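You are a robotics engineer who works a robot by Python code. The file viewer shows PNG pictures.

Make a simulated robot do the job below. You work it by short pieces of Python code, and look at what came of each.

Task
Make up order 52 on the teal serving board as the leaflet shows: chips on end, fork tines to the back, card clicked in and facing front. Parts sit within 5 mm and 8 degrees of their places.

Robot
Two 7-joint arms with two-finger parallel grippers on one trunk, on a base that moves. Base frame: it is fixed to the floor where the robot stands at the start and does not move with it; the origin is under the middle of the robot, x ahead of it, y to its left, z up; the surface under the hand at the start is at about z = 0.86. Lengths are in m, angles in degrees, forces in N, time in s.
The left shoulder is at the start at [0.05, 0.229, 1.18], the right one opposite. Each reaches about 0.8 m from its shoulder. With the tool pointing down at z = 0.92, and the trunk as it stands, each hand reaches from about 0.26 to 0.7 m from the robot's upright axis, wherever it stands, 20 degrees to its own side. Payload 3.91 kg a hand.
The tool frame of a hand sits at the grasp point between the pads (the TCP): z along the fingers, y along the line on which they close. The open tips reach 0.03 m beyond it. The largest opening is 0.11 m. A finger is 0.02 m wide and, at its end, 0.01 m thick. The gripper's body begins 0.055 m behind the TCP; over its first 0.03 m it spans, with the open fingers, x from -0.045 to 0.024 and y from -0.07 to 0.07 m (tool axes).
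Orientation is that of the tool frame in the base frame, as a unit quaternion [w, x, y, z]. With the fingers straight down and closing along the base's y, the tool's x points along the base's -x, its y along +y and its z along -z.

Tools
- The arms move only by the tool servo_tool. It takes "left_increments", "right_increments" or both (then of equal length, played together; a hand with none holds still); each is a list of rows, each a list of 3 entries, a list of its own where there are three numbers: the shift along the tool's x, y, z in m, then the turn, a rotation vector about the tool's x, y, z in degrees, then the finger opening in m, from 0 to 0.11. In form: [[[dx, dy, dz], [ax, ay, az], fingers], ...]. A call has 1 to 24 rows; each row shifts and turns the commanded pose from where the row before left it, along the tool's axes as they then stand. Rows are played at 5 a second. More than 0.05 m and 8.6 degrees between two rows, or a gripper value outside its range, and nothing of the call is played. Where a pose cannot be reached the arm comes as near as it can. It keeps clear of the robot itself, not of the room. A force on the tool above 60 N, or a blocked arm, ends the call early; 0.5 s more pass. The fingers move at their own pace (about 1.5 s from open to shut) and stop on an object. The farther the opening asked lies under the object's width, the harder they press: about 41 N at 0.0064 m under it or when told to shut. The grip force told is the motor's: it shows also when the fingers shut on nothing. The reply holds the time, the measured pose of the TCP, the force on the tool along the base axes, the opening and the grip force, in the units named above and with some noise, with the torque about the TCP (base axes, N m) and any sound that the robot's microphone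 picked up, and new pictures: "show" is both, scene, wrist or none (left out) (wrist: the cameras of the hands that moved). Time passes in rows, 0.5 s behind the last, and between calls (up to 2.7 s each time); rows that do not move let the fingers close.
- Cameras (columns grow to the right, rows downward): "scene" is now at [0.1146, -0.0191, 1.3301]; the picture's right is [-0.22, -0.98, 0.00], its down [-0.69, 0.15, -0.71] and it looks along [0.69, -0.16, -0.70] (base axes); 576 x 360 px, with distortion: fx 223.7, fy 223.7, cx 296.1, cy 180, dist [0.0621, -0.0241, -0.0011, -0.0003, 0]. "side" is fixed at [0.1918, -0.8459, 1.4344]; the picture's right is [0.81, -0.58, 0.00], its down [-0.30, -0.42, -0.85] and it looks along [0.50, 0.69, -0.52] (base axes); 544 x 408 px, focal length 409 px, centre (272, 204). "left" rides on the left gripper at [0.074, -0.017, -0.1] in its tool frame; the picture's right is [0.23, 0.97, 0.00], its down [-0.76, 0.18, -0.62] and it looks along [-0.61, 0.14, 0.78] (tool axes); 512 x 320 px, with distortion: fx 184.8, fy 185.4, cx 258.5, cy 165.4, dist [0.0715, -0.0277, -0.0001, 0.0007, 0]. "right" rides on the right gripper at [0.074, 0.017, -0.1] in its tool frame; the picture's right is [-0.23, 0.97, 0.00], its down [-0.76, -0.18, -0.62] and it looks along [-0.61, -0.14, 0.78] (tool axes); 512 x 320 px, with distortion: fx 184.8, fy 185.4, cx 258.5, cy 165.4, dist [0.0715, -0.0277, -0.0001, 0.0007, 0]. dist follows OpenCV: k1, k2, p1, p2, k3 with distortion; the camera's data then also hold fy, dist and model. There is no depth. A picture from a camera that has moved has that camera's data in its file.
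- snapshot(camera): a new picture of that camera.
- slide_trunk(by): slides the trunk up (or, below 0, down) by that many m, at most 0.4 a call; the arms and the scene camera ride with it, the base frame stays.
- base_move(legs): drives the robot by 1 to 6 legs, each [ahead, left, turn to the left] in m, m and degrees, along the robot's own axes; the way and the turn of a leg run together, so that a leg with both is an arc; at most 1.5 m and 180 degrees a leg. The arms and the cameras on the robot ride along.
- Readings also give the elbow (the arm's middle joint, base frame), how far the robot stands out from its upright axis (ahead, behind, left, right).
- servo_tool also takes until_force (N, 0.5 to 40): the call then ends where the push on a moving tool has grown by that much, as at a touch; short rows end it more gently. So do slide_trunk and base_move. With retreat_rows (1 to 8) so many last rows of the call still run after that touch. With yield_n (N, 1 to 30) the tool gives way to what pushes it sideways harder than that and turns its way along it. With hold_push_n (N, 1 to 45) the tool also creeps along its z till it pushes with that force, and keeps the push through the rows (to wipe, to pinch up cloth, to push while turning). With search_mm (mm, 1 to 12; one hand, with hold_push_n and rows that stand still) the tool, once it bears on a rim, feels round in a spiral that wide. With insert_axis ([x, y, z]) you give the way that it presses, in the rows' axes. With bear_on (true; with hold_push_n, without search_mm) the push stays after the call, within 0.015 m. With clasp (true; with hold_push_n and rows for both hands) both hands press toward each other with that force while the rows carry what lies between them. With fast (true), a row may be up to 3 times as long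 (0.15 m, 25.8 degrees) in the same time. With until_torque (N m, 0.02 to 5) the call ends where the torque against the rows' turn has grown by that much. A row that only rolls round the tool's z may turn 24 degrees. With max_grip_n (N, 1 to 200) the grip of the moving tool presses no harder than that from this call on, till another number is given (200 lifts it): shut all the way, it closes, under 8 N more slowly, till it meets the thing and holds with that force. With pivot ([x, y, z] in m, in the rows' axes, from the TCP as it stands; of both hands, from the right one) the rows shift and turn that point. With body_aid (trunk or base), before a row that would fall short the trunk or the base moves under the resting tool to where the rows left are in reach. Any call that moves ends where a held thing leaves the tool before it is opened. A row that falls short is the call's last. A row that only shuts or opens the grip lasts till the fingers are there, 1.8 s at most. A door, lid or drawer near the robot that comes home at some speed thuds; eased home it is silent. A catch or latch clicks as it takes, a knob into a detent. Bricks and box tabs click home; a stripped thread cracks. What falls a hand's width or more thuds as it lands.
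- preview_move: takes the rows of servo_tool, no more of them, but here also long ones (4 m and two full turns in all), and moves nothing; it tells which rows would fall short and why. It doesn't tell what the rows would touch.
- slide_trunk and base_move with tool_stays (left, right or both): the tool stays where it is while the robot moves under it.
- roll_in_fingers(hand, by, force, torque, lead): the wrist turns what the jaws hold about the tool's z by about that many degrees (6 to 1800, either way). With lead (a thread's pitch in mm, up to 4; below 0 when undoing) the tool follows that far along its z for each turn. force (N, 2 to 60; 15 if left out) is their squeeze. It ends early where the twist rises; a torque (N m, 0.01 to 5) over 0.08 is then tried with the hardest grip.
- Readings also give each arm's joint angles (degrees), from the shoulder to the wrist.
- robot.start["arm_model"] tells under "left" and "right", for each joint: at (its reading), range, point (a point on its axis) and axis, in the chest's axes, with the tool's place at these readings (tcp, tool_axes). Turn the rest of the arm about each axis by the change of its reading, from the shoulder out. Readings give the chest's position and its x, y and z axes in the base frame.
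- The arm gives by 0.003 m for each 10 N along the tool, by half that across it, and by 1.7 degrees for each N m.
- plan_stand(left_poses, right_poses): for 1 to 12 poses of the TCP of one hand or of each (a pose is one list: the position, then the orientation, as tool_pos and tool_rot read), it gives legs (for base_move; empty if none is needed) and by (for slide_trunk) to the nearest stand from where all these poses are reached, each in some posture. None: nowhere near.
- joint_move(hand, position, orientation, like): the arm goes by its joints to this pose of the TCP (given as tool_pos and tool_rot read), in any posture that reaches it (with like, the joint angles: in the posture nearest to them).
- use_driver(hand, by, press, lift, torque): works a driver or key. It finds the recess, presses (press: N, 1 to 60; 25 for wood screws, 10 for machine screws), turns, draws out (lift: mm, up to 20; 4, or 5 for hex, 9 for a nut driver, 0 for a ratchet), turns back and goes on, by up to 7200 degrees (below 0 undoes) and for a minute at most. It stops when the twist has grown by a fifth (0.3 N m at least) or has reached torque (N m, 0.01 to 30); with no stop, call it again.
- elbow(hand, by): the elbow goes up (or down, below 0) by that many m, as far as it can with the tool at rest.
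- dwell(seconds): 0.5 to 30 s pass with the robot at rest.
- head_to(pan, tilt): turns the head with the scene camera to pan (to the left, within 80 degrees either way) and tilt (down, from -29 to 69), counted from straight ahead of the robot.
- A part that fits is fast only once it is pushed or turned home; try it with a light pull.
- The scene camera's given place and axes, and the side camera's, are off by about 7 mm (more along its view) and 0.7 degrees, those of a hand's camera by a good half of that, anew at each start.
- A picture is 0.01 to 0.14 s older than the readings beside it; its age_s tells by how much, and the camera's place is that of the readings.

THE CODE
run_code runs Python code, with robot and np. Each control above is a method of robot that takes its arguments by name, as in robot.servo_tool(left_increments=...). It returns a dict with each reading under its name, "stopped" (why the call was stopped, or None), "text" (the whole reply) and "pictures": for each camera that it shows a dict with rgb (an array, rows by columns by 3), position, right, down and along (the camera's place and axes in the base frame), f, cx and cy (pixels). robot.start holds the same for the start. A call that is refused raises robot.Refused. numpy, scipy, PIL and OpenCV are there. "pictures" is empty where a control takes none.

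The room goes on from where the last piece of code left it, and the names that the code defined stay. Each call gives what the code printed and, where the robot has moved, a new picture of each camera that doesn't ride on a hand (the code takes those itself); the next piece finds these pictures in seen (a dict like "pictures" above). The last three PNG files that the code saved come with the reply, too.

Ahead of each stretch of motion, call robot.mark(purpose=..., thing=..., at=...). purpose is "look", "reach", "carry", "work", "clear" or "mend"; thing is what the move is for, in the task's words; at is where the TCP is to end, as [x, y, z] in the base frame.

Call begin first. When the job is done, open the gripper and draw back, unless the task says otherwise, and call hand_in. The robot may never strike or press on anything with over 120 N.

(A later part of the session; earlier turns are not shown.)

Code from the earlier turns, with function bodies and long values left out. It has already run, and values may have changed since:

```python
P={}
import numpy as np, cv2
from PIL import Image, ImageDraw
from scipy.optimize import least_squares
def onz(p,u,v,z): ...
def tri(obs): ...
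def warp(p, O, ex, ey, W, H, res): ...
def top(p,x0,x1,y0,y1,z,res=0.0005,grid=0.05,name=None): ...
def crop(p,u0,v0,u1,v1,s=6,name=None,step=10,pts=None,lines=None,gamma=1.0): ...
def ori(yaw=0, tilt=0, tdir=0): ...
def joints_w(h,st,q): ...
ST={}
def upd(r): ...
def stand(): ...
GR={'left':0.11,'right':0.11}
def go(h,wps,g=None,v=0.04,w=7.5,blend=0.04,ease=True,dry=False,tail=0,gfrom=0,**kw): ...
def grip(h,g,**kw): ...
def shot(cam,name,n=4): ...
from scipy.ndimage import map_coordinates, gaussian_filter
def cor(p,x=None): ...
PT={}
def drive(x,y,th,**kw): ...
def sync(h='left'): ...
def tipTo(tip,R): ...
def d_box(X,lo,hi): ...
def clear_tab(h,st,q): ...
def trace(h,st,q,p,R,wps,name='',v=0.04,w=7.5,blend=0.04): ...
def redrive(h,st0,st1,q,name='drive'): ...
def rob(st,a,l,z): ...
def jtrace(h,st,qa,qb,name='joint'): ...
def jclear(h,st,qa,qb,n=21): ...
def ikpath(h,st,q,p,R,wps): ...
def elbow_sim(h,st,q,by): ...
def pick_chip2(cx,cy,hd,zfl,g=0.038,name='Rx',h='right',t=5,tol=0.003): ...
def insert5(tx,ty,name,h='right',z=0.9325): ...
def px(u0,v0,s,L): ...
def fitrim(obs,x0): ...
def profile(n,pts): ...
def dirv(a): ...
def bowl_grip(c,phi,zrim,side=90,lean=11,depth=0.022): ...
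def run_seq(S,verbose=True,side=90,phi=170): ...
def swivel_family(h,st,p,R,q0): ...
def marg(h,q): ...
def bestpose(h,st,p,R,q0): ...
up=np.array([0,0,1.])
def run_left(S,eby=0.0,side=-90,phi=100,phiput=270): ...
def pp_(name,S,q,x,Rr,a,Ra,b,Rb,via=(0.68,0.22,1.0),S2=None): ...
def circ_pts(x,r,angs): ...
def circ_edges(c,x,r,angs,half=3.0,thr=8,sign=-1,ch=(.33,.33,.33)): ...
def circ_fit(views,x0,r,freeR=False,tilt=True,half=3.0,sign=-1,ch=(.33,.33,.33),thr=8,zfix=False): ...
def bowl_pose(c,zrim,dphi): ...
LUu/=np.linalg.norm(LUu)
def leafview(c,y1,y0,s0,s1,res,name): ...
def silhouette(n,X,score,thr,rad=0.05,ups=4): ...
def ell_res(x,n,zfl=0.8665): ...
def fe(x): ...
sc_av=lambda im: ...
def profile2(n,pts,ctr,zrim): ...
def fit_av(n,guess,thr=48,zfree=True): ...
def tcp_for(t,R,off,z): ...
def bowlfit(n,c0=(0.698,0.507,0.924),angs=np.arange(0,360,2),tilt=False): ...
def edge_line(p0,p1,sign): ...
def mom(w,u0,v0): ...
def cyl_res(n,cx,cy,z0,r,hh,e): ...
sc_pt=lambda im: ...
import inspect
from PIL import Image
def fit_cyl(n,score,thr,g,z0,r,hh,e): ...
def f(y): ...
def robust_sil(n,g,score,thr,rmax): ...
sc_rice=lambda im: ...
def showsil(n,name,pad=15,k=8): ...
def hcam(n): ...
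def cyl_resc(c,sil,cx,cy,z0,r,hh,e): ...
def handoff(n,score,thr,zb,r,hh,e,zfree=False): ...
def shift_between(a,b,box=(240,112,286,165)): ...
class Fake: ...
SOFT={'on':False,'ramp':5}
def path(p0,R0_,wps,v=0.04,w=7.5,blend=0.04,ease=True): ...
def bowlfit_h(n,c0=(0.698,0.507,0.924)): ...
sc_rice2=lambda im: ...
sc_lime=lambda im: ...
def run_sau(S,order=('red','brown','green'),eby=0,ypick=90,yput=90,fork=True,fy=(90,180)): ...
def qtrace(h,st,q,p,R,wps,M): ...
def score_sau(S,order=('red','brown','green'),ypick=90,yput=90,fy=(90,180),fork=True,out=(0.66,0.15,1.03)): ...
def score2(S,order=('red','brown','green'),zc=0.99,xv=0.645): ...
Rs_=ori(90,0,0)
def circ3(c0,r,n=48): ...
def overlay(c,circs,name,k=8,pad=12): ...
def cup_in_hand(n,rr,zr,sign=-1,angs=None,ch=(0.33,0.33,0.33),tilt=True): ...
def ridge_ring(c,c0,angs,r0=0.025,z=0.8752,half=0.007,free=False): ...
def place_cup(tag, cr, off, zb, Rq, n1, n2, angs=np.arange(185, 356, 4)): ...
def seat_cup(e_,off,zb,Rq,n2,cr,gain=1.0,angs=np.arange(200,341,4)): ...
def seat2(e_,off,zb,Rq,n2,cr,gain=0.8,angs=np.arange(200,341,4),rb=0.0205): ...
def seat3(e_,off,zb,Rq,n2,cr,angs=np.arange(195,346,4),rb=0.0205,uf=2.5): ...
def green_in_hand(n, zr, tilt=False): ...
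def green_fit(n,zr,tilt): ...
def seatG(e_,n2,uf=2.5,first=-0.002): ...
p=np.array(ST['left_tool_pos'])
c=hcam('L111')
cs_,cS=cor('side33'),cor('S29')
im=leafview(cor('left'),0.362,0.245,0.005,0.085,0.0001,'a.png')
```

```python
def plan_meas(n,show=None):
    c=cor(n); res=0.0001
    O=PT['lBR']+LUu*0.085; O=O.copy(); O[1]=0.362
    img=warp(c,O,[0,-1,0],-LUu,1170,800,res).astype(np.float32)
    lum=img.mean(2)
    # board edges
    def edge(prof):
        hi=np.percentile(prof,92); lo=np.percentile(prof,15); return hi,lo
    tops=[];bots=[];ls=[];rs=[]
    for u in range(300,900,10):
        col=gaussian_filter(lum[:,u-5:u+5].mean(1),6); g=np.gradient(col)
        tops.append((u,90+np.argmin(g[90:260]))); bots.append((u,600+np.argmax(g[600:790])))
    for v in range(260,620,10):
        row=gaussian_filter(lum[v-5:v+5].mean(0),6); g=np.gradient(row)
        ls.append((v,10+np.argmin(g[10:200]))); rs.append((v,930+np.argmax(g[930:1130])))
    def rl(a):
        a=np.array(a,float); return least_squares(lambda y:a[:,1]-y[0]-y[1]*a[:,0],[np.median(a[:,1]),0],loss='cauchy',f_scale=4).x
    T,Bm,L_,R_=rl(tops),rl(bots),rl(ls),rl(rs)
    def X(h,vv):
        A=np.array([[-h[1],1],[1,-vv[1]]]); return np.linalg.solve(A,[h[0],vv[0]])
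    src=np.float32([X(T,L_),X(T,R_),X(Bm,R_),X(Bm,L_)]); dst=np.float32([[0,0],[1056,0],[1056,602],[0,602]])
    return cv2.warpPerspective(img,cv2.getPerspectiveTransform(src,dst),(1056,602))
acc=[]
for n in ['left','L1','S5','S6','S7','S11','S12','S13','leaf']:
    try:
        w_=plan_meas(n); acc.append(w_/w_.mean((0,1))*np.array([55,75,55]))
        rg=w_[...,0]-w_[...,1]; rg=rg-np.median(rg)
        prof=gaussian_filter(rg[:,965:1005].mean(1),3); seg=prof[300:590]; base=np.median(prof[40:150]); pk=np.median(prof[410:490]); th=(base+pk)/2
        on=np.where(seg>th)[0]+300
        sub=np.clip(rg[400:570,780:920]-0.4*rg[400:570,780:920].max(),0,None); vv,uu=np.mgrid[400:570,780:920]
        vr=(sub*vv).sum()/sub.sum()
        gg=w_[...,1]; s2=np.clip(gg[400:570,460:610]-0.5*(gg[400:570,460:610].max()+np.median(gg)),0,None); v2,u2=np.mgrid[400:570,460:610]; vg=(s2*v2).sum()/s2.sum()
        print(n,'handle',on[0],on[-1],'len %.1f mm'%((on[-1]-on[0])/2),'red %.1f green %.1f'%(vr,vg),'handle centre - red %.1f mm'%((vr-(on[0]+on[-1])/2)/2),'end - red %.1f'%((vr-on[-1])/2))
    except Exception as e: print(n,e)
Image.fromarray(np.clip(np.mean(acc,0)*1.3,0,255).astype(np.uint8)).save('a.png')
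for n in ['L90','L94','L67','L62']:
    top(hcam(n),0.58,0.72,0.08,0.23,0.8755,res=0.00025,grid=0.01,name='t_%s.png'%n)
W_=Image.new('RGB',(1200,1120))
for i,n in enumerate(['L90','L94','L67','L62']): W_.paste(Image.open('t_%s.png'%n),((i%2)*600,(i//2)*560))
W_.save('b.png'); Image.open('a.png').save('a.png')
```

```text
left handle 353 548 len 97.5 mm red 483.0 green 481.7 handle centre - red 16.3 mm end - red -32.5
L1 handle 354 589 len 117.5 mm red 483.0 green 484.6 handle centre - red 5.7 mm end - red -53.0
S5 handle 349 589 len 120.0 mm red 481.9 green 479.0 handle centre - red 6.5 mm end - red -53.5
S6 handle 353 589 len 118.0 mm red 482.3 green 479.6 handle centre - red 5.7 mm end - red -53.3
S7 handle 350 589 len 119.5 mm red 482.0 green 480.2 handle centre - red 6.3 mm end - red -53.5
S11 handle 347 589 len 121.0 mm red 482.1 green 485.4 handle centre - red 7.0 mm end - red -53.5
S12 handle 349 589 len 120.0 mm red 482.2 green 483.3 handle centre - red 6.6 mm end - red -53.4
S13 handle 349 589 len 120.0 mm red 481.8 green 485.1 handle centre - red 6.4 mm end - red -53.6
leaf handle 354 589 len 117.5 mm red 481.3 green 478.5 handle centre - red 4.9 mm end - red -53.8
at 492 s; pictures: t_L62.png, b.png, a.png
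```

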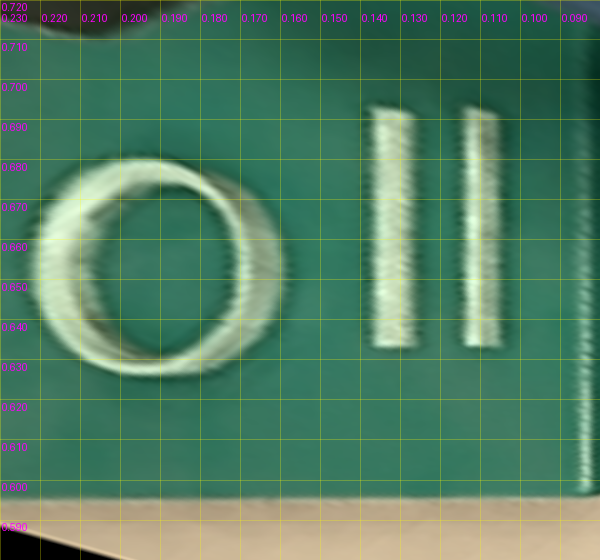

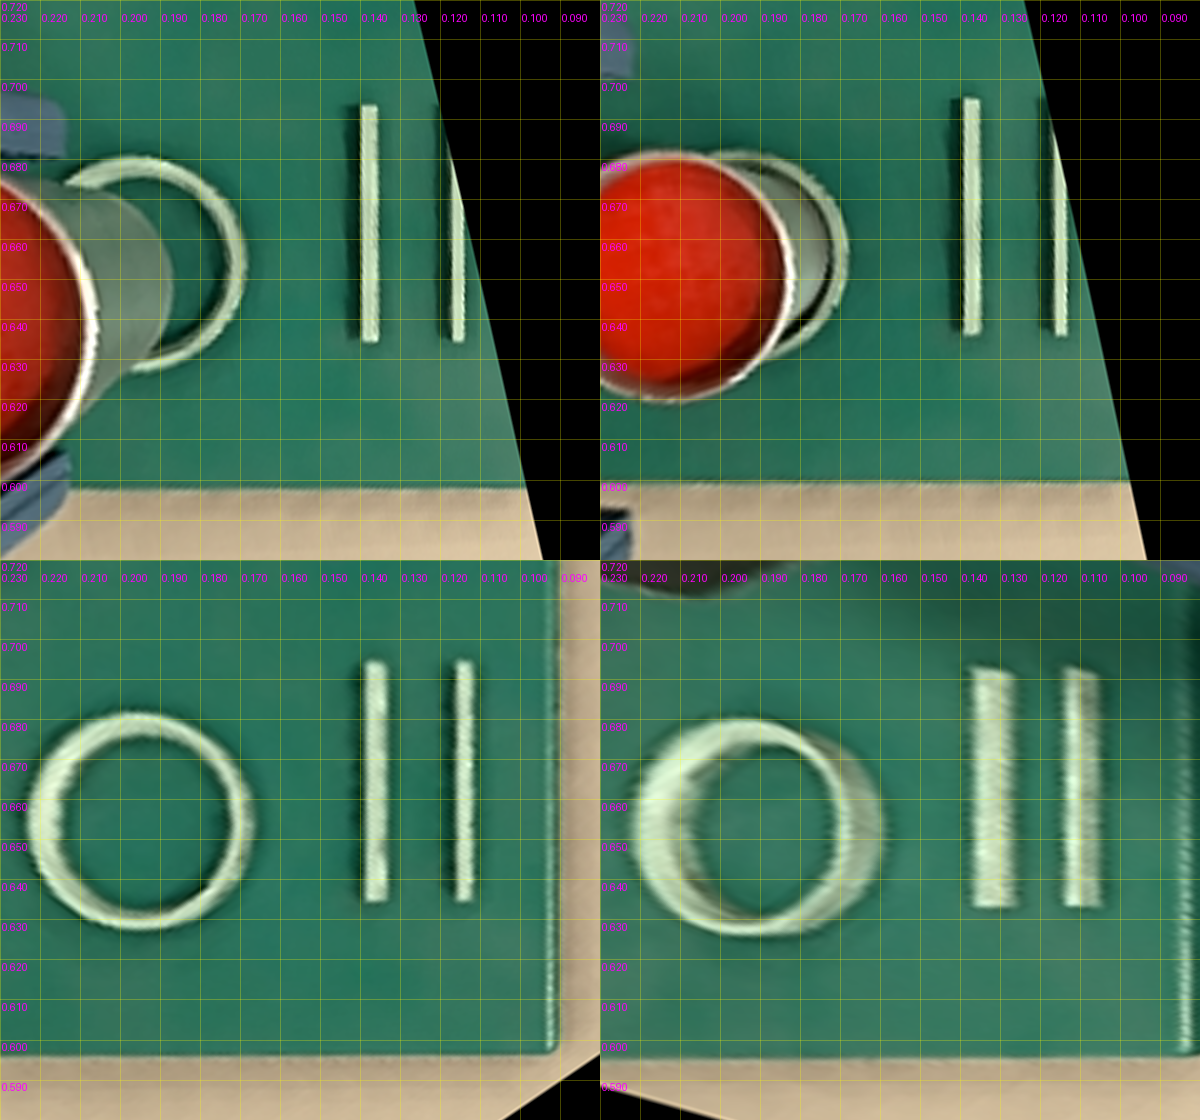

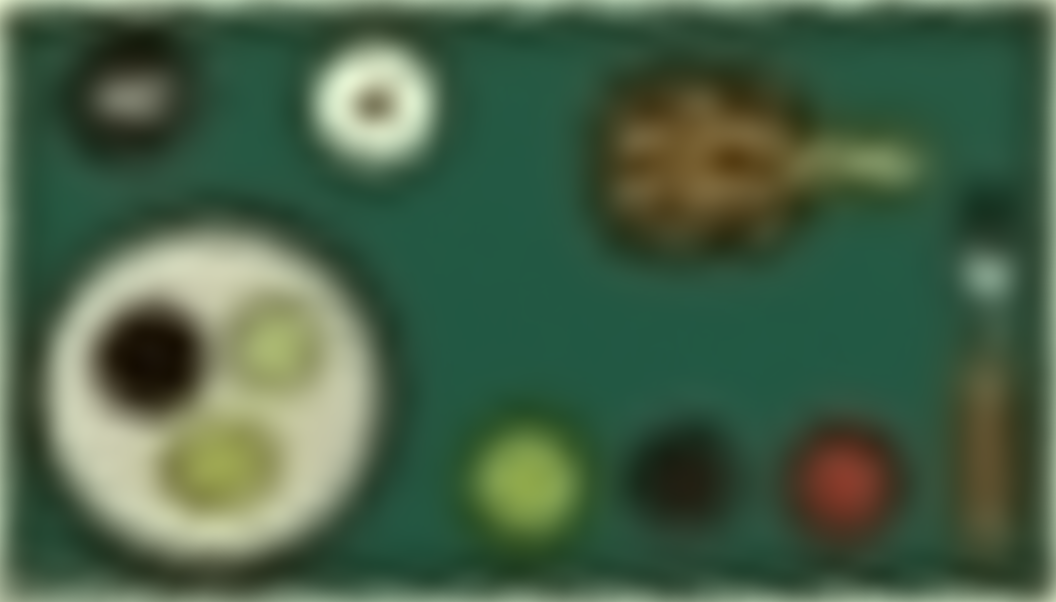

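```python
import matplotlib
```

```text
Traceback (most recent call last):
  File "code268", line 1, in <module>
    import matplotlib
ModuleNotFoundError: No module named 'matplotlib'
at 492 s; pictures: none, as the robot has not moved
```

```python
ns2=['left','L1','S5','S6','S7','S11','S12','S13','leaf']
PW={n:plan_meas(n) for n in ns2}
canvas=Image.new('RGB',(1250,900),'white'); d_=ImageDraw.Draw(canvas)
for i,n in enumerate(ns2):
    w_=PW[n]; rg=w_[...,0]-w_[...,1]; lum=w_.mean(2)
    pf=gaussian_filter(rg[:,968:1006].mean(1)-rg[:,918:940].mean(1),2)
    pr=gaussian_filter(rg[:,825:862].mean(1)-rg[:,755:775].mean(1),2)
    pl_=gaussian_filter(lum[:,968:1006].mean(1)-lum[:,925:945].mean(1),2)
    def ends(p,a,b,c0,c1):
        pk=np.median(p[c0:c1]); on=np.where(p[a:b]>pk/2)[0]+a; 
        m=(c0+c1)//2; lo=m
        while p[lo]>pk/2 and lo>a: lo-=1
        hi=m
        while p[hi]>pk/2 and hi<b-1: hi+=1
        return lo,hi
    f0,f1=ends(pf,280,600,400,510); r0,r1=ends(pr,380,600,465,500)
    hd=240+np.argmax(pl_[240:320])
    rc=(r0+r1)/2
    print('%-5s handle %d..%d len %.1f  red %d..%d  centre-red %.1f  front-red %.1f rear-red %.1f head-red %.1f'%(n,f0,f1,(f1-f0)/2,r0,r1,(rc-(f0+f1)/2)/1.995,(rc-f0)/1.995,(rc-f1)/1.995,(rc-hd)/1.995))
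    y0=90+i*95
    for p,col in [(pf,'orange'),(pr,'red'),(pl_,'black')]:
        d_.line([(20+2*v,y0-p[v]*0.7) for v in range(602)],fill=col)
    d_.text((2,y0),n,fill='blue')
for v in range(0,602,50): d_.line([(20+2*v,0),(20+2*v,900)],fill=(220,220,255)); d_.text((22+2*v,2),str(v),fill='blue')
canvas.save('a.png')
Image.fromarray(np.clip(PW['left']*1.3,0,255).astype(np.uint8)).save('b.png')
```

```text
left  handle 340..547 len 103.5  red 432..532  centre-red 19.3  front-red 71.2 rear-red -32.6 head-red 102.3
L1    handle 322..551 len 114.5  red 426..538  centre-red 22.8  front-red 80.2 rear-red -34.6 head-red 100.8
S5    handle 280..556 len 138.0  red 427..538  centre-red 32.3  front-red 101.5 rear-red -36.8 head-red 105.0
S6    handle 327..552 len 112.5  red 428..540  centre-red 22.3  front-red 78.7 rear-red -34.1 head-red 106.3
S7    handle 312..559 len 123.5  red 427..539  centre-red 23.8  front-red 85.7 rear-red -38.1 head-red 106.3
S11   handle 320..562 len 121.0  red 429..537  centre-red 21.1  front-red 81.7 rear-red -39.6 head-red 104.3
S12   handle 320..560 len 120.0  red 429..536  centre-red 21.3  front-red 81.5 rear-red -38.8 head-red 102.5
S13   handle 324..560 len 118.0  red 430..535  centre-red 20.3  front-red 79.4 rear-red -38.8 head-red 104.0
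leaf  handle 280..567 len 143.5  red 426..536  centre-red 28.8  front-red 100.8 rear-red -43.1 head-red 101.8
at 492 s; pictures: a.png, b.png
```

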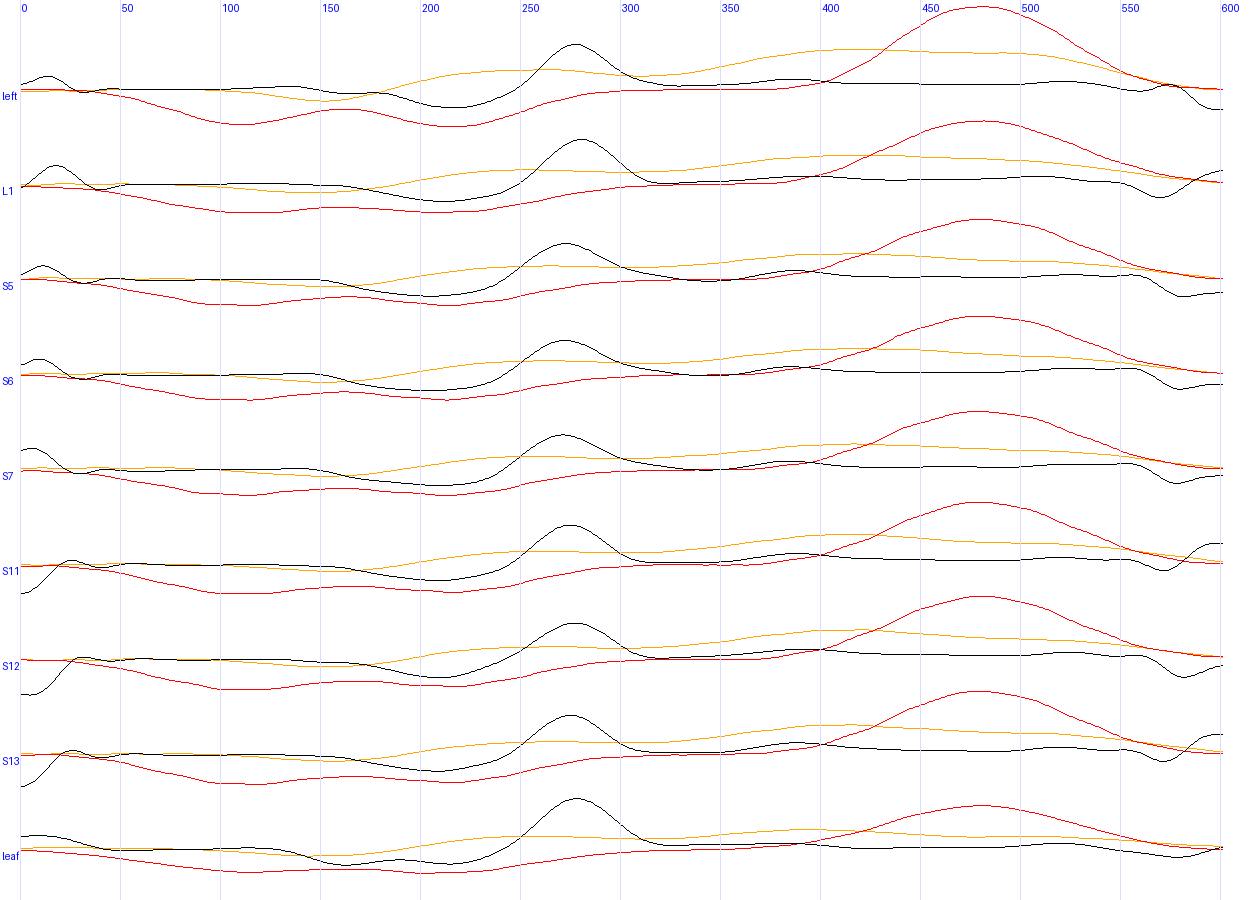

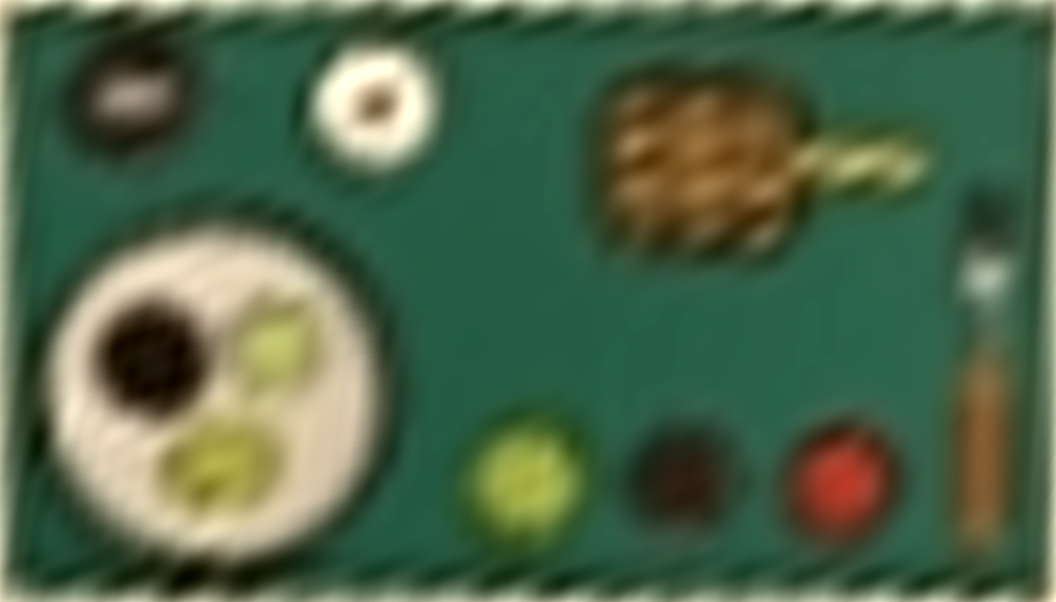

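```python
SOFT['on']=False
st0=np.array(stand()); print(st0)
fend=np.array([0.6113,-0.2683]); fdir=np.array([-0.0088,-0.0985]); fdir/=np.linalg.norm(fdir)
yawF=np.degrees(np.arctan2(-fdir[1],-fdir[0])); print(yawF)
pa=np.r_[fend+0.091*fdir,0.898]; pb=np.array([0.6198+0.091,0.1265,0.903]); print(pa,pb)
def run_fork(S,S2=None,via=(0.70,-0.1,1.0),yv=135,eby=0):
    h='left'; q=np.radians(ST['left_joint angles']); x,Rr,_=joints_w(h,S,q)
    Ra=ori(yawF,0,0); Rb=ori(180,0,0)
    q,x,Rr=trace(h,S,q,x,Rr,[(np.array([0.655,0.05,1.03]),None),(pa+0.07*up,Ra),(pa,Ra)],'fork')
    q,x,Rr=trace(h,S,q,x,Rr,[(x+0.06*up,Rr)],'lift')
    if S2 is not None: S=S2; x,Rr,_=joints_w(h,S,q)
    if eby: q=elbow_sim(h,S,q,eby)
    q,x,Rr=trace(h,S,q,x,Rr,[(np.array(via),ori(yv,0,0)),(pb+0.06*up,Rb),(pb,Rb)],'put')
for dy in (0,-0.04,-0.08):
    S=st0.copy(); S[1]+=dy; print('dy',dy); run_fork(S)
print('yv'); run_fork(st0,yv=90); run_fork(st0,yv=180)
SOFT['on']=True
```

```text
[  0.0605      -0.1443     -44.10862415   1.2722    ]
84.89474324875023
[ 0.6032023  -0.35893899  0.898     ] [0.7108 0.1265 0.903 ]
dy 0
fork     n 22 err 0.0001 marg 12 table -0.002 leaf 0.037 q [  48.   27.  -49.   70. -131.   92.  -22.] elb [ 0.5   -0.076  1.09 ] rob [ 0.27  0.35 -0.18]
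lift     n 3 err 0.0000 marg 15 table 0.016 leaf 0.248 q [  51.   29.  -47.   76. -128.  100.  -20.] elb [ 0.512 -0.075  1.108] rob [ 0.28  0.36 -0.16]
put      n 16 err 0.0002 marg 13 table 0.003 leaf 0.006 q [ -28.   69.   20.   75. -106.   76.   22.] elb [0.435 0.218 1.17 ] rob [ 0.02  0.52 -0.1 ]
dy -0.04
fork     n 21 err 0.0001 marg 13 table -0.002 leaf 0.063 q [  43.   33.  -47.   79. -129.   93.  -22.] elb [ 0.504 -0.075  1.086] rob [ 0.24  0.39 -0.19]
lift     n 3 err 0.0000 marg 14 table 0.016 leaf 0.248 q [  47.   35.  -45.   85. -126.  101.  -19.] elb [ 0.516 -0.075  1.104] rob [ 0.25  0.4  -0.17]
put      n 16 err 0.0002 marg 14 table 0.003 leaf 0.060 q [ -2.  95. -45.  70. -64.  48.  12.] elb [0.482 0.158 1.286] rob [0.06 0.54 0.01]
dy -0.08
fork     n 20 err 0.0001 marg 14 table -0.002 leaf 0.064 q [  38.   40.  -45.   86. -127.   93.  -21.] elb [ 0.504 -0.075  1.087] rob [ 0.21  0.42 -0.19]
lift     n 3 err 0.0000 marg 15 table 0.016 leaf 0.247 q [  42.   42.  -42.   92. -124.  100.  -19.] elb [ 0.516 -0.074  1.104] rob [ 0.22  0.43 -0.17]
put      n 16 err 0.0001 marg 15 table 0.003 leaf 0.096 q [ -0.  95. -52.  65. -55.  48.   2.] elb [0.48  0.119 1.286] rob [0.06 0.54 0.01]
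yv
fork     n 22 err 0.0001 marg 12 table -0.002 leaf 0.037 q [  48.   27.  -49.   70. -131.   92.  -22.] elb [ 0.5   -0.076  1.09 ] rob [ 0.27  0.35 -0.18]
lift     n 3 err 0.0000 marg 15 table 0.016 leaf 0.248 q [  51.   29.  -47.   76. -128.  100.  -20.] elb [ 0.512 -0.075  1.108] rob [ 0.28  0.36 -0.16]
put      n 22 err 0.0000 marg 14 table 0.003 leaf 0.036 q [ -1.  93. -41.  75. -73.  51.  22.] elb [0.483 0.198 1.275] rob [0.07 0.54 0.  ]
fork     n 22 err 0.0001 marg 12 table -0.002 leaf 0.037 q [  48.   27.  -49.   70. -131.   92.  -22.] elb [ 0.5   -0.076  1.09 ] rob [ 0.27  0.35 -0.18]
lift     n 3 err 0.0000 marg 15 table 0.016 leaf 0.248 q [  51.   29.  -47.   76. -128.  100.  -20.] elb [ 0.512 -0.075  1.108] rob [ 0.28  0.36 -0.16]
put      n 22 err 0.0001 marg 10 table 0.003 leaf 0.006 q [ -23.   64.   23.   75. -113.   81.   20.] elb [0.427 0.211 1.146] rob [ 0.02  0.51 -0.13]
at 492 s; pictures: none, as the robot has not moved
```

```python
robot.mark(purpose='reach',thing='fork',at=[0.603,-0.359,0.898])
r=drive(0.06,-0.225,-44.4)
sync('left'); SOFT['ramp']=2
Rf_=ori(yawF,0,0)
wps=[(np.array([0.65,0.05,1.02]),None),(np.r_[pa[:2]+[0.005,0.03],0.985],Rf_),(np.r_[pa[:2],0.95],Rf_)]
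go('left',wps,g=0.034,v=0.044,dry=True)
```

```text
t 493.1 left pos [0.6573 0.2692 0.9907] z [-0.    -0.006 -1.   ] y [-1.     0.006 -0.   ] F [0.0, -0.9, 0.6] T [0.01, -0.03, -0.03] w 0.0739 gf 0.0
   q [44.7, 109.2, -99.6, 58.2, -43.3, 57.4, -112.7] elb [0.419, 0.1587, 1.3308] leaf 0.067 stand [  0.059  -0.227 -44.461   1.273] stop None ['stops so far: 1, the hardest at 78 N']
   xyh [0.0603, -0.2277, -44.7] out [0.405, 0.295, 0.828, 0.594]
sim n 17 err 0.0002 marg 13 leaf 0.063 q [  41.   42.  -42.   91. -124.   99.  -19.] elbow [ 0.514 -0.074  1.103]
every row is in reach
at 493 s; pictures: scene, side
```

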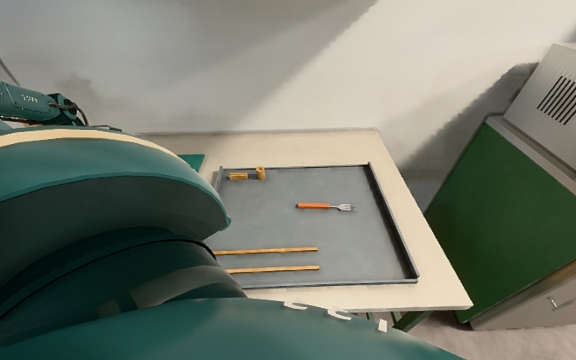

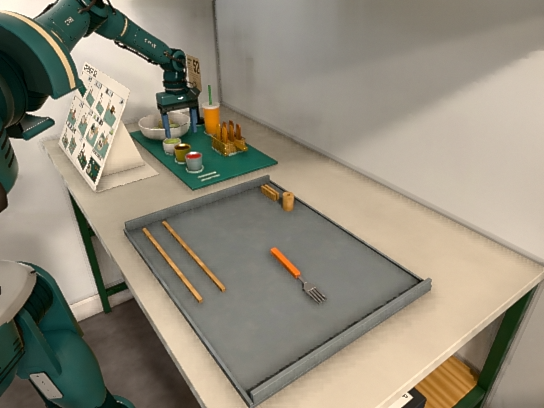

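```python
shot('left','L112',3)
Image.fromarray(P['L112']['rgb']).resize((1024,640)).save('c.png')
sync('left')
r=go('left',wps,g=0.034,v=0.044)
shot('left','L113',4)
Image.fromarray(P['L113']['rgb']).resize((1024,640)).save('a.png')
top(hcam('L113'),0.57,0.64,-0.47,-0.25,0.8755,res=0.0002,grid=0.01,name='b.png')
```

```text
t 496.9 left pos [ 0.6033 -0.3597  0.9526] z [-0.    -0.003 -1.   ] y [-0.996  0.086 -0.   ] F [-0.2, -0.4, -0.1] T [-0.04, 0.01, -0.01] w 0.034 gf 0.0
   q [44.3, 44.2, -47.2, 91.1, -121.0, 96.7, -17.6] elb [0.5196, -0.0713, 1.1151] leaf 0.246 stand [  0.059  -0.227 -44.457   1.273] stop None ["left joints allow a turn about the tool's z of: [160.0, -210.0]", 'stops so far: 1, the hardest at 78 N']
   miss mm [ 0.1 -0.8  2.6] deg 0.23
at 497 s; pictures: scene, side, c.png, a.png, b.png
```

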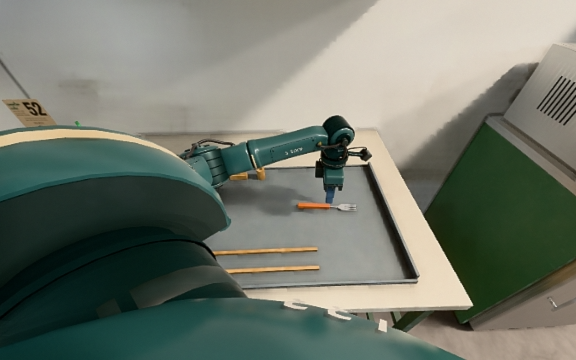

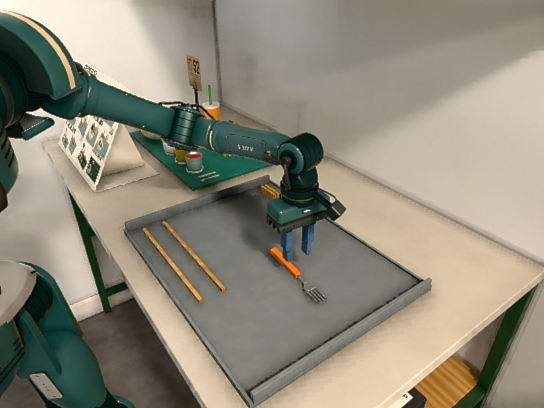

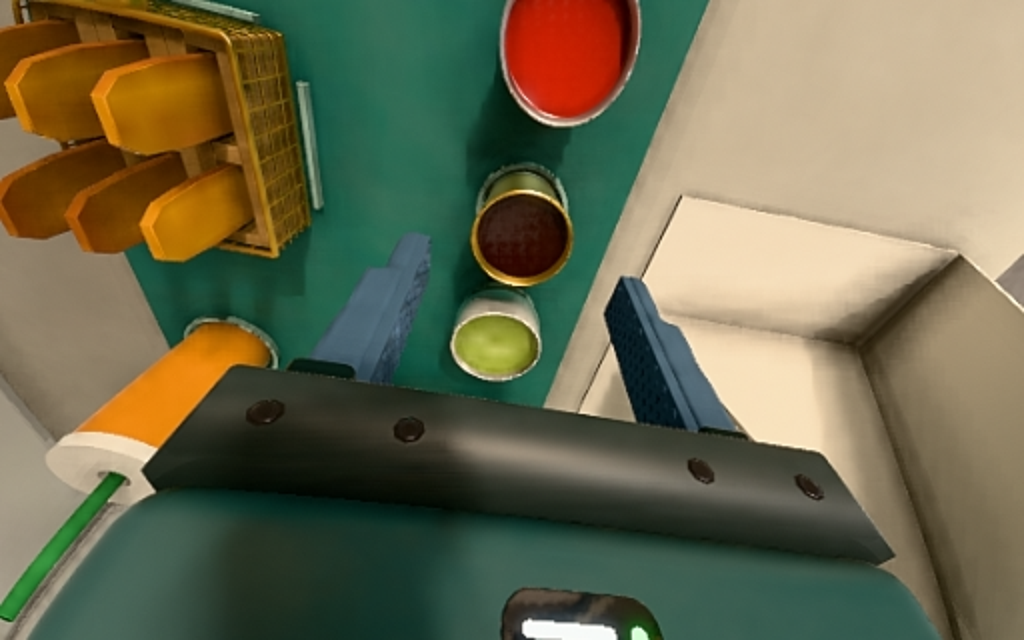

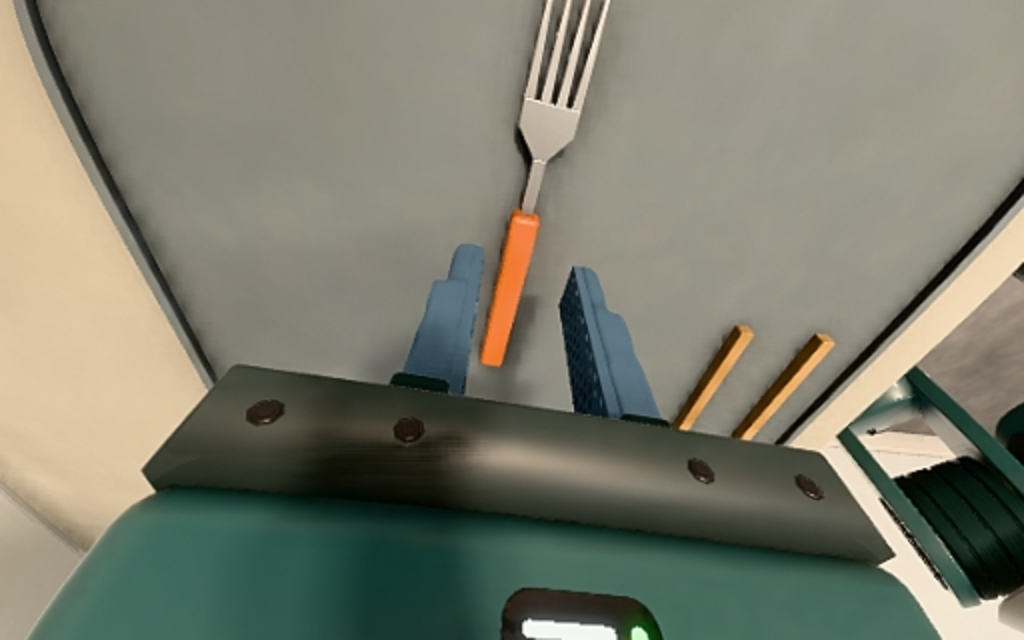

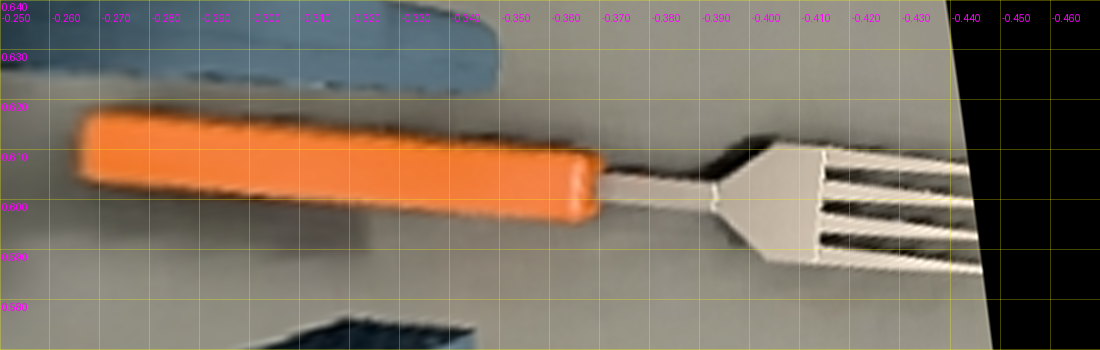

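```python
from scipy.ndimage import distance_transform_edt as edt
def fork_masks():
    # 4 px per mm, s from -30..215 mm (along), t from -25..25
    s=np.arange(-40,225,0.25)[:,None]; t=np.abs(np.arange(-35,35,0.25))[None,:]
    han=(s>=0)&(s<=100.3)&(t<=7.1)
    neck=(s>100.3)&(s<=125.5)&(t<=3)
    plate=(s>125.5)&(s<=147)&(t<=np.minimum(12,3+(s-125.5)*9/11))
    tines=(s>147)&(s<=185)&((np.abs(t-10.3)<=1.7)|(np.abs(t-3.45)<=1.7))
    steel=neck|plate|tines
    ed=np.zeros_like(han)
    for m in (han,neck,plate,tines):
        ed|=m^(cv2.erode(m.astype(np.uint8),np.ones((3,3),np.uint8))>0)
    return han,steel,edt(~ed)/4
han,steel,dd=fork_masks()
def fit_fork(w_,chan):
    Y=w_@np.array(chan); v0,v1,u0,u1=185,566,950,1020
    D=Y[v0:v1:3,u0:u1:3]; vv,uu=np.mgrid[v0:v1:3,u0:u1:3]
    def model(y,ret=False):
        vr,uc,t,sv,su,k=y
        ol=np.clip((abs(t)-dd)*2+0.5,0,1); comps=[han*(1-ol),steel*(1-ol),ol]
        si=((vr-vv)/1.995+40)*4; ti=((uu-uc)/2.03+35)*4
        cols=[np.ones(D.size),(uu.ravel()-985)/30.]
        for c_ in comps:
            c_=cv2.resize(c_.astype(np.float32),None,fx=0.25,fy=0.25,interpolation=cv2.INTER_AREA)
            b=cv2.GaussianBlur(c_,(0,0),sigmaX=abs(su)+.1,sigmaY=abs(sv)+.1,borderType=cv2.BORDER_CONSTANT); b2=cv2.GaussianBlur(c_,(0,0),sigmaX=2*abs(su)+.1,sigmaY=2*abs(sv)+.1,borderType=cv2.BORDER_CONSTANT)
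            cols.append(map_coordinates(b+k*(b-b2),[(si.ravel()-1.5)/4,(ti.ravel()-1.5)/4],order=1))
        A=np.array(cols).T; co=np.linalg.lstsq(A,D.ravel(),rcond=None)[0]
        return (co,A@co) if ret else np.r_[A@co-D.ravel(),(t-2)*3,(k-0.5)*5]
    s=least_squares(model,[550,986,2,6,6,0.5],diff_step=1e-3,x_scale=[5,5,1,1,1,.3])
    return s.x,np.sqrt(np.mean(s.fun**2)),model(s.x,True)[0]
def disc_v(w_,u,chan):
    Y=w_@np.array(chan); sub=Y[410:556,u-60:u+60]; 
    best=[]
    for sh in np.arange(472,493,0.5):
        vv,uu=np.mgrid[-55:56:2,-50:51:2]; a=map_coordinates(Y,[sh+vv,u+uu],order=1); best.append((np.mean((a-a[::-1])**2),sh))
    return min(best)[1]
rows=[]
for n in ns2:
    w_=PW[n]; ref=np.mean([disc_v(w_,528,(0.3,0.59,0.11)),disc_v(w_,685,(0.3,0.59,0.11)),disc_v(w_,843,(1,-1,0))])
    xl,el,co=fit_fork(w_,(0.3,0.59,0.11)); xc,ec,co2=fit_fork(w_,(1,-0.8,-0.2))
    print('%-5s ref %.1f  lum rear %.1f (t %.1f s %.1f %.1f k %.1f rms %.1f) '%(n,ref,(ref-xl[0])/1.995,*xl[2:],el),co.round(0),' chroma rear %.1f rms %.1f'%((ref-xc[0])/1.995,ec))
    rows.append([(ref-xl[0])/1.995,(ref-xc[0])/1.995])
print(np.mean(rows,0),np.std(rows,0))
```

```text
left  ref 480.8  lum rear -35.5 (t 1.5 s 7.3 6.3 k 0.1 rms 4.3)  [ 59.  -1.  40. 132. -25.]  chroma rear -37.2 rms 2.4
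L1    ref 481.2  lum rear -36.0 (t 1.1 s 7.2 8.3 k 0.1 rms 4.3)  [ 50.  -4.  58. 164. -49.]  chroma rear -40.1 rms 2.0
S5    ref 478.3  lum rear -34.4 (t 1.6 s 8.5 8.0 k 0.1 rms 3.3)  [ 59.  -2.  40. 138. -28.]  chroma rear -40.7 rms 1.2
S6    ref 478.5  lum rear -34.3 (t 1.7 s 8.5 6.9 k -0.1 rms 3.7)  [ 59.  -2.  39. 142. -27.]  chroma rear -42.1 rms 1.3
S7    ref 478.8  lum rear -33.7 (t 1.7 s 8.3 7.4 k -0.1 rms 3.6)  [ 58.  -2.  42. 150. -26.]  chroma rear -41.6 rms 1.0
S11   ref 482.5  lum rear -32.9 (t 1.5 s 7.6 8.3 k 0.7 rms 4.0)  [ 56.  -2.  40. 107. -18.]  chroma rear -38.5 rms 1.5
S12   ref 481.0  lum rear -33.8 (t 1.5 s 8.5 8.1 k 0.5 rms 3.9)  [ 55.  -3.  43. 118. -20.]  chroma rear -38.7 rms 1.4
S13   ref 482.2  lum rear -32.8 (t 1.5 s 7.6 8.3 k 0.6 rms 4.2)  [ 56.  -2.  40. 111. -19.]  chroma rear -38.6 rms 1.4
leaf  ref 478.5  lum rear -36.7 (t 1.7 s 8.1 7.1 k -0.0 rms 3.9)  [ 54.  -5.  43. 201. -17.]  chroma rear -41.3 rms 1.4
[-34.45698497 -39.86785001] [1.2843167  1.59631094]
at 497 s; pictures: none, as the robot has not moved
```

```python
Rf_=ori(85.3,0,0)
sync('left'); SOFT['ramp']=2
r=go('left',[(np.array([0.6033,-0.3577,0.904]),Rf_)],v=0.02)
sync('left')
r=go('left',[(np.array([0.6033,-0.3577,0.8975]),Rf_)],v=0.0025,ease=False,until_force=3)
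shot('left','L114',3)
def tool_top(n,zt,name,x0=-0.07,x1=0.11,y0=-0.03,y1=0.03,res=0.00015):
    # view of the plane tool-z = zt; picture's right = tool +x, down = tool +y
    p,R=P[n]['pose']['left']; c=hcam(n)
    O=p+R@np.array([x0,y0,zt]); im=Image.fromarray(warp(c,O,R[:,0],R[:,1],int((x1-x0)/res),int((y1-y0)/res),res)); d_=ImageDraw.Draw(im)
    for x in np.arange(np.ceil(x0*100),x1*100,1):
        u=(x/100-x0)/res; d_.line([(u,0),(u,im.size[1])],fill=(255,0,255) if x==0 else (160,160,255),width=1); d_.text((u+2,2),'%d'%(x*10),fill=(255,255,0))
    v=(0-y0)/res; d_.line([(0,v),(im.size[0],v)],fill=(255,0,255))
    im.save(name)
tool_top('L114',ST['left_tool_pos'][2]-0.876,'b.png')
Image.fromarray(P['L114']['rgb']).resize((1024,640)).save('a.png')
```

```text
t 498.2 left pos [ 0.6013 -0.3556  0.905 ] z [-0.    -0.003 -1.   ] y [-0.996  0.086 -0.   ] F [-0.8, -0.4, -0.1] T [0.0, -0.02, -0.02] w 0.034 gf 0.1
   q [40.8, 43.3, -49.2, 87.6, -123.4, 90.6, -19.1] elb [0.5124, -0.0683, 1.1008] leaf 0.243 stand [  0.059  -0.227 -44.457   1.273] stop None ["left joints allow a turn about the tool's z of: [160.0, -210.0]", 'stops so far: 1, the hardest at 78 N']
   miss mm [-2.   2.1  1. ] deg 0.29
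t 499.3 left pos [ 0.605  -0.3564  0.8972] z [-0.    -0.003 -1.   ] y [-0.997  0.076 -0.   ] F [-0.4, 1.2, 2.0] T [0.05, 0.07, -0.03] w 0.034 gf 0.0
   q [40.6, 42.7, -49.4, 86.0, -123.9, 89.5, -19.3] elb [0.5119, -0.0715, 1.101] leaf 0.245 stand [  0.059  -0.227 -44.457   1.273] stop None ["left joints allow a turn about the tool's z of: [160.0, -210.0]", 'stops so far: 1, the hardest at 78 N']
   miss mm [ 1.7  1.3 -0.3] deg 0.36
at 499 s; pictures: scene, side, b.png, a.png
```

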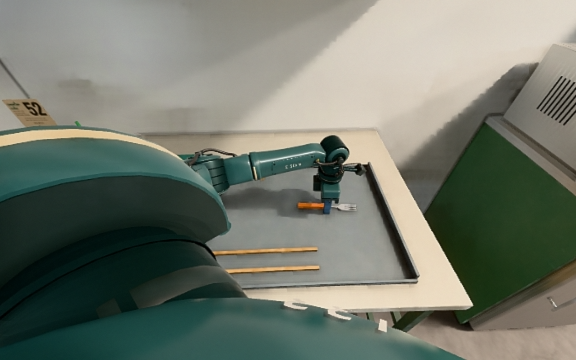

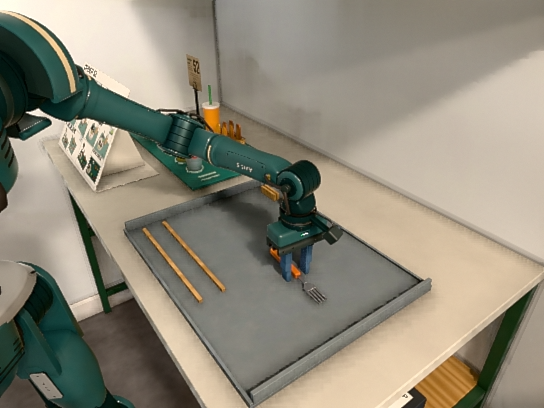

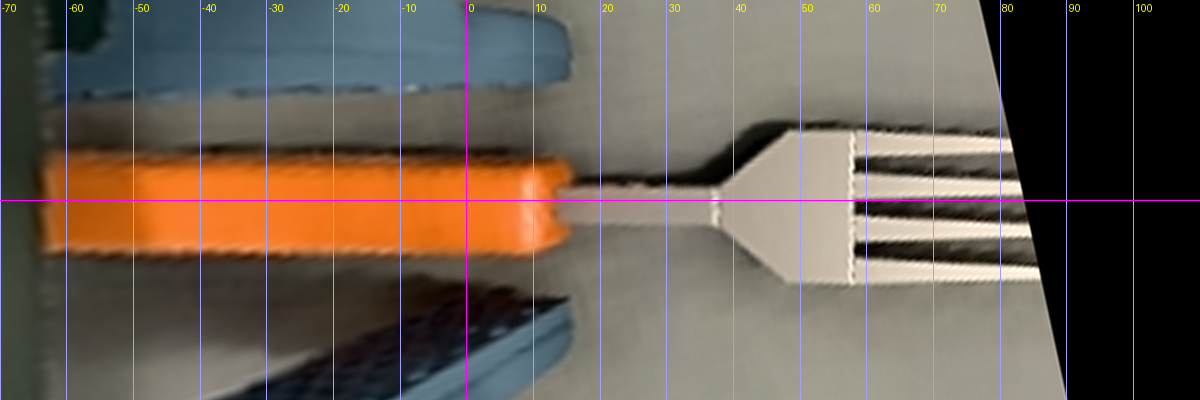

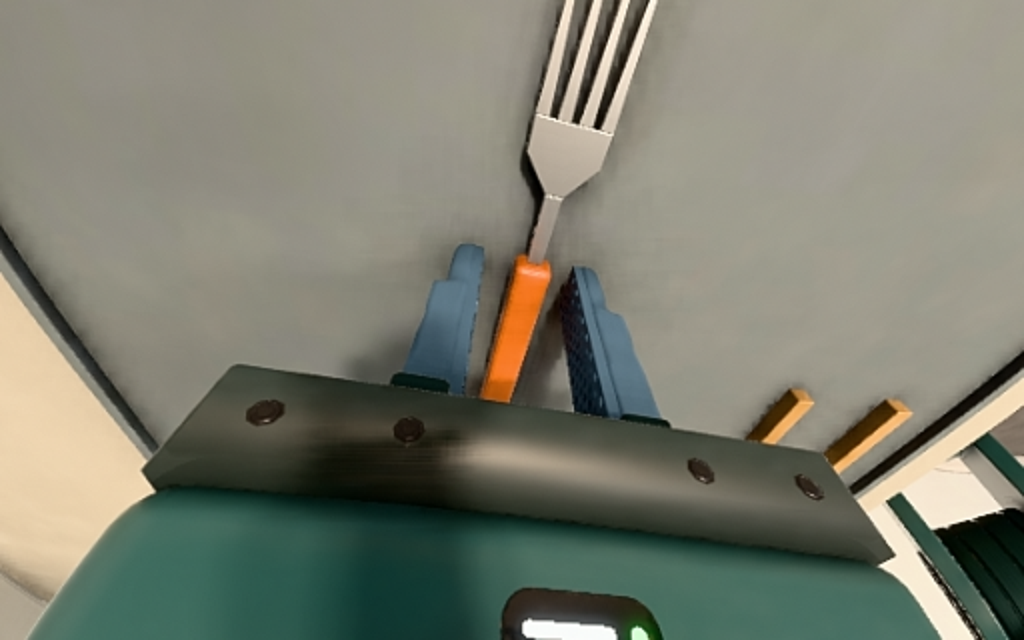

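```python
GR['left']=0.008
r=upd(robot.servo_tool(left_increments=[[[0,0,-0.0012],[0,0,0],0.008],[[0,0,0],[0,0,0],0.008],[[0,0,0],[0,0,0],0.008],[[0,0,0],[0,0,0],0.008]],max_grip_n=200)) 
print(ST['left_tool_pos'],ST['left_width'],ST['left_gripper_force'],ST['left_wrist_force'])
shot('left','L115',2)
zF=ST['left_tool_pos'][2]-0.8665; print(zF)
tool_top('L115',zF-0.0095,'b.png')
if ST['left_gripper_force']>20 and ST['left_width']>0.0095:
    robot.mark(purpose='carry',thing='fork',at=[0.709,0.1265,0.903])
    sync('left'); SOFT['ramp']=2
    p=np.array(ST['left_tool_pos'])
    r=go('left',[(p+np.array([0,0,0.05]),Rf_)],v=0.025)
    shot('left','L116',3)
    tool_top('L116',zF-0.0095,'c.png')
    print(shift_between('L115','L116',box=(260,50,310,105)))
```

```text
[0.6048, -0.3564, 0.8974] 0.013 27.9 [0.0, -0.2, 0.5]
0.030899999999999928
t 501.9 left pos [ 0.6051 -0.3565  0.9486] z [ 0.001 -0.001 -1.   ] y [-0.997  0.076 -0.001] F [-0.1, 0.5, 0.0] T [-0.04, 0.03, -0.03] w 0.013 gf 27.8
   q [44.1, 44.9, -47.8, 91.2, -120.6, 95.8, -17.2] elb [0.5216, -0.0666, 1.1156] leaf 0.242 stand [  0.059  -0.227 -44.457   1.273] stop None ["left joints allow a turn about the tool's z of: [160.0, -210.0]", 'stops so far: 1, the hardest at 78 N']
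   miss mm [-0.4  0.9  0.6] deg 0.35
(0.25, 0.0, 0.73)
at 502 s; pictures: scene, side, b.png, c.png
```

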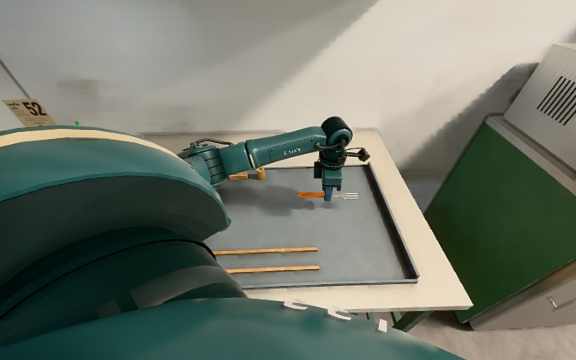

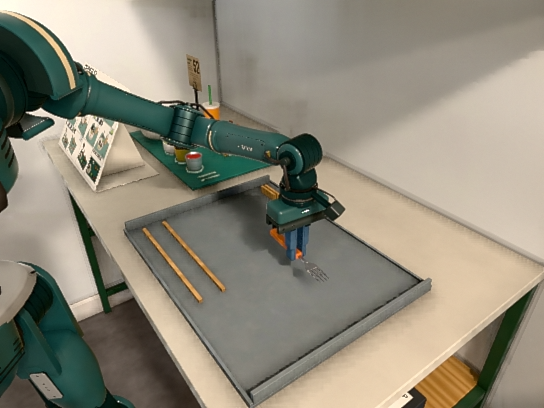

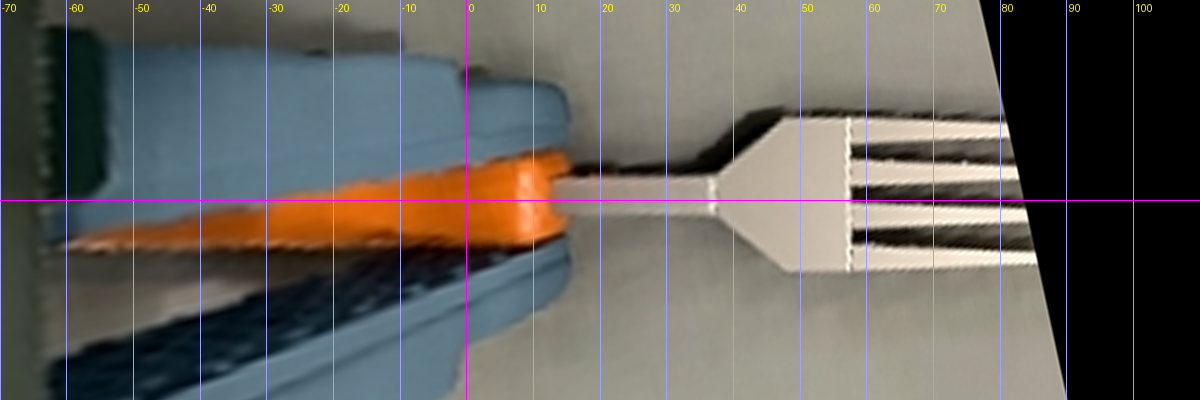

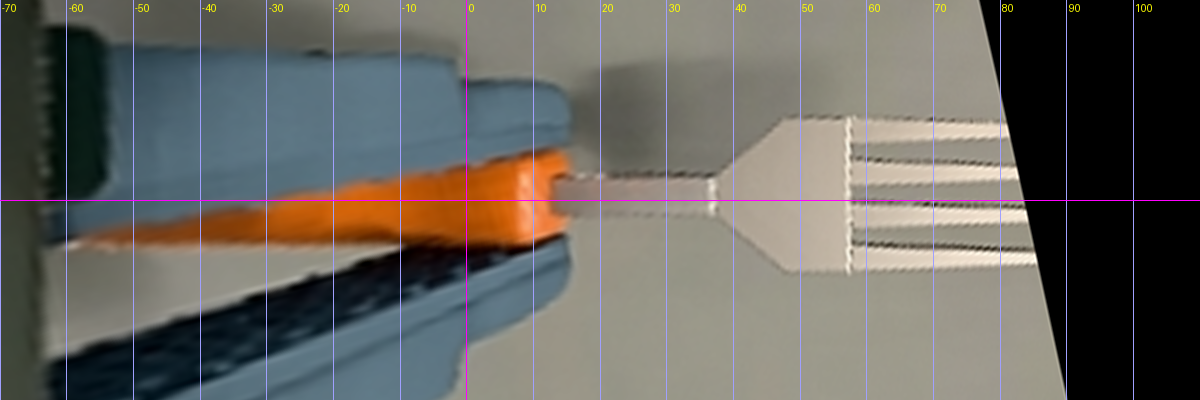

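```python
sync('left'); SOFT['ramp']=3
Rf2=ori(180,0,0)
wps=[(np.array([0.625,-0.30,0.99]),ori(95,0,0)),(np.array([0.70,-0.05,1.0]),ori(150,0,0)),(np.array([0.7093,0.11,0.98]),Rf2),(np.array([0.7093,0.1265,0.945]),Rf2)]
go('left',wps,v=0.04,dry=True)
go('left',wps+[(np.array([0.7093,0.1265,0.902]),Rf2)],v=0.04,dry=True)
```

```text
sim n 18 err 0.0001 marg 17 leaf 0.109 q [ 13. 101. -63.  69. -55.  50.   3.] elbow [0.47  0.122 1.317]
every row is in reach
sim n 19 err 0.0001 marg 17 leaf 0.109 q [ 12.  95. -63.  64. -56.  48.   2.] elbow [0.477 0.118 1.283]
every row is in reach
at 502 s; pictures: scene, side
```

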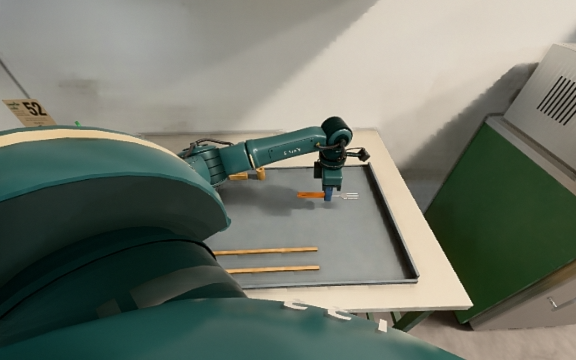

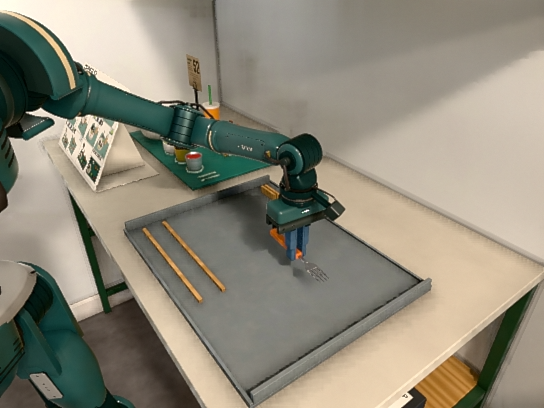

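```python
sync('left')
r=go('left',wps,v=0.04)
shot('left','L117',4)
print(shift_between('L116','L117',box=(260,50,310,105)))
Image.fromarray(P['L117']['rgb']).resize((1024,640)).save('a.png')
top(hcam('L117'),0.59,0.73,0.08,0.24,0.8755,res=0.0002,grid=0.01,name='b.png')
tool_top('L117',zF-0.0095,'c.png')
```

```text
t 505.8 left pos [0.7118 0.1268 0.9477] z [ 0.     0.006 -1.   ] y [-0.004 -1.    -0.006] F [-0.6, 0.5, -0.6] T [0.01, -0.04, -0.01] w 0.013 gf 27.8
   q [12.8, 100.9, -62.1, 68.4, -55.7, 51.6, 3.0] elb [0.4691, 0.1216, 1.316] leaf 0.129 stand [  0.059  -0.227 -44.457   1.273] stop None ["left joints allow a turn about the tool's z of: [170.0, -220.0]", 'stops so far: 1, the hardest at 78 N']
   miss mm [2.5 0.3 2.7] deg 0.41
(0.0, 1.0, 0.61)
at 506 s; pictures: scene, side, a.png, b.png, c.png
```

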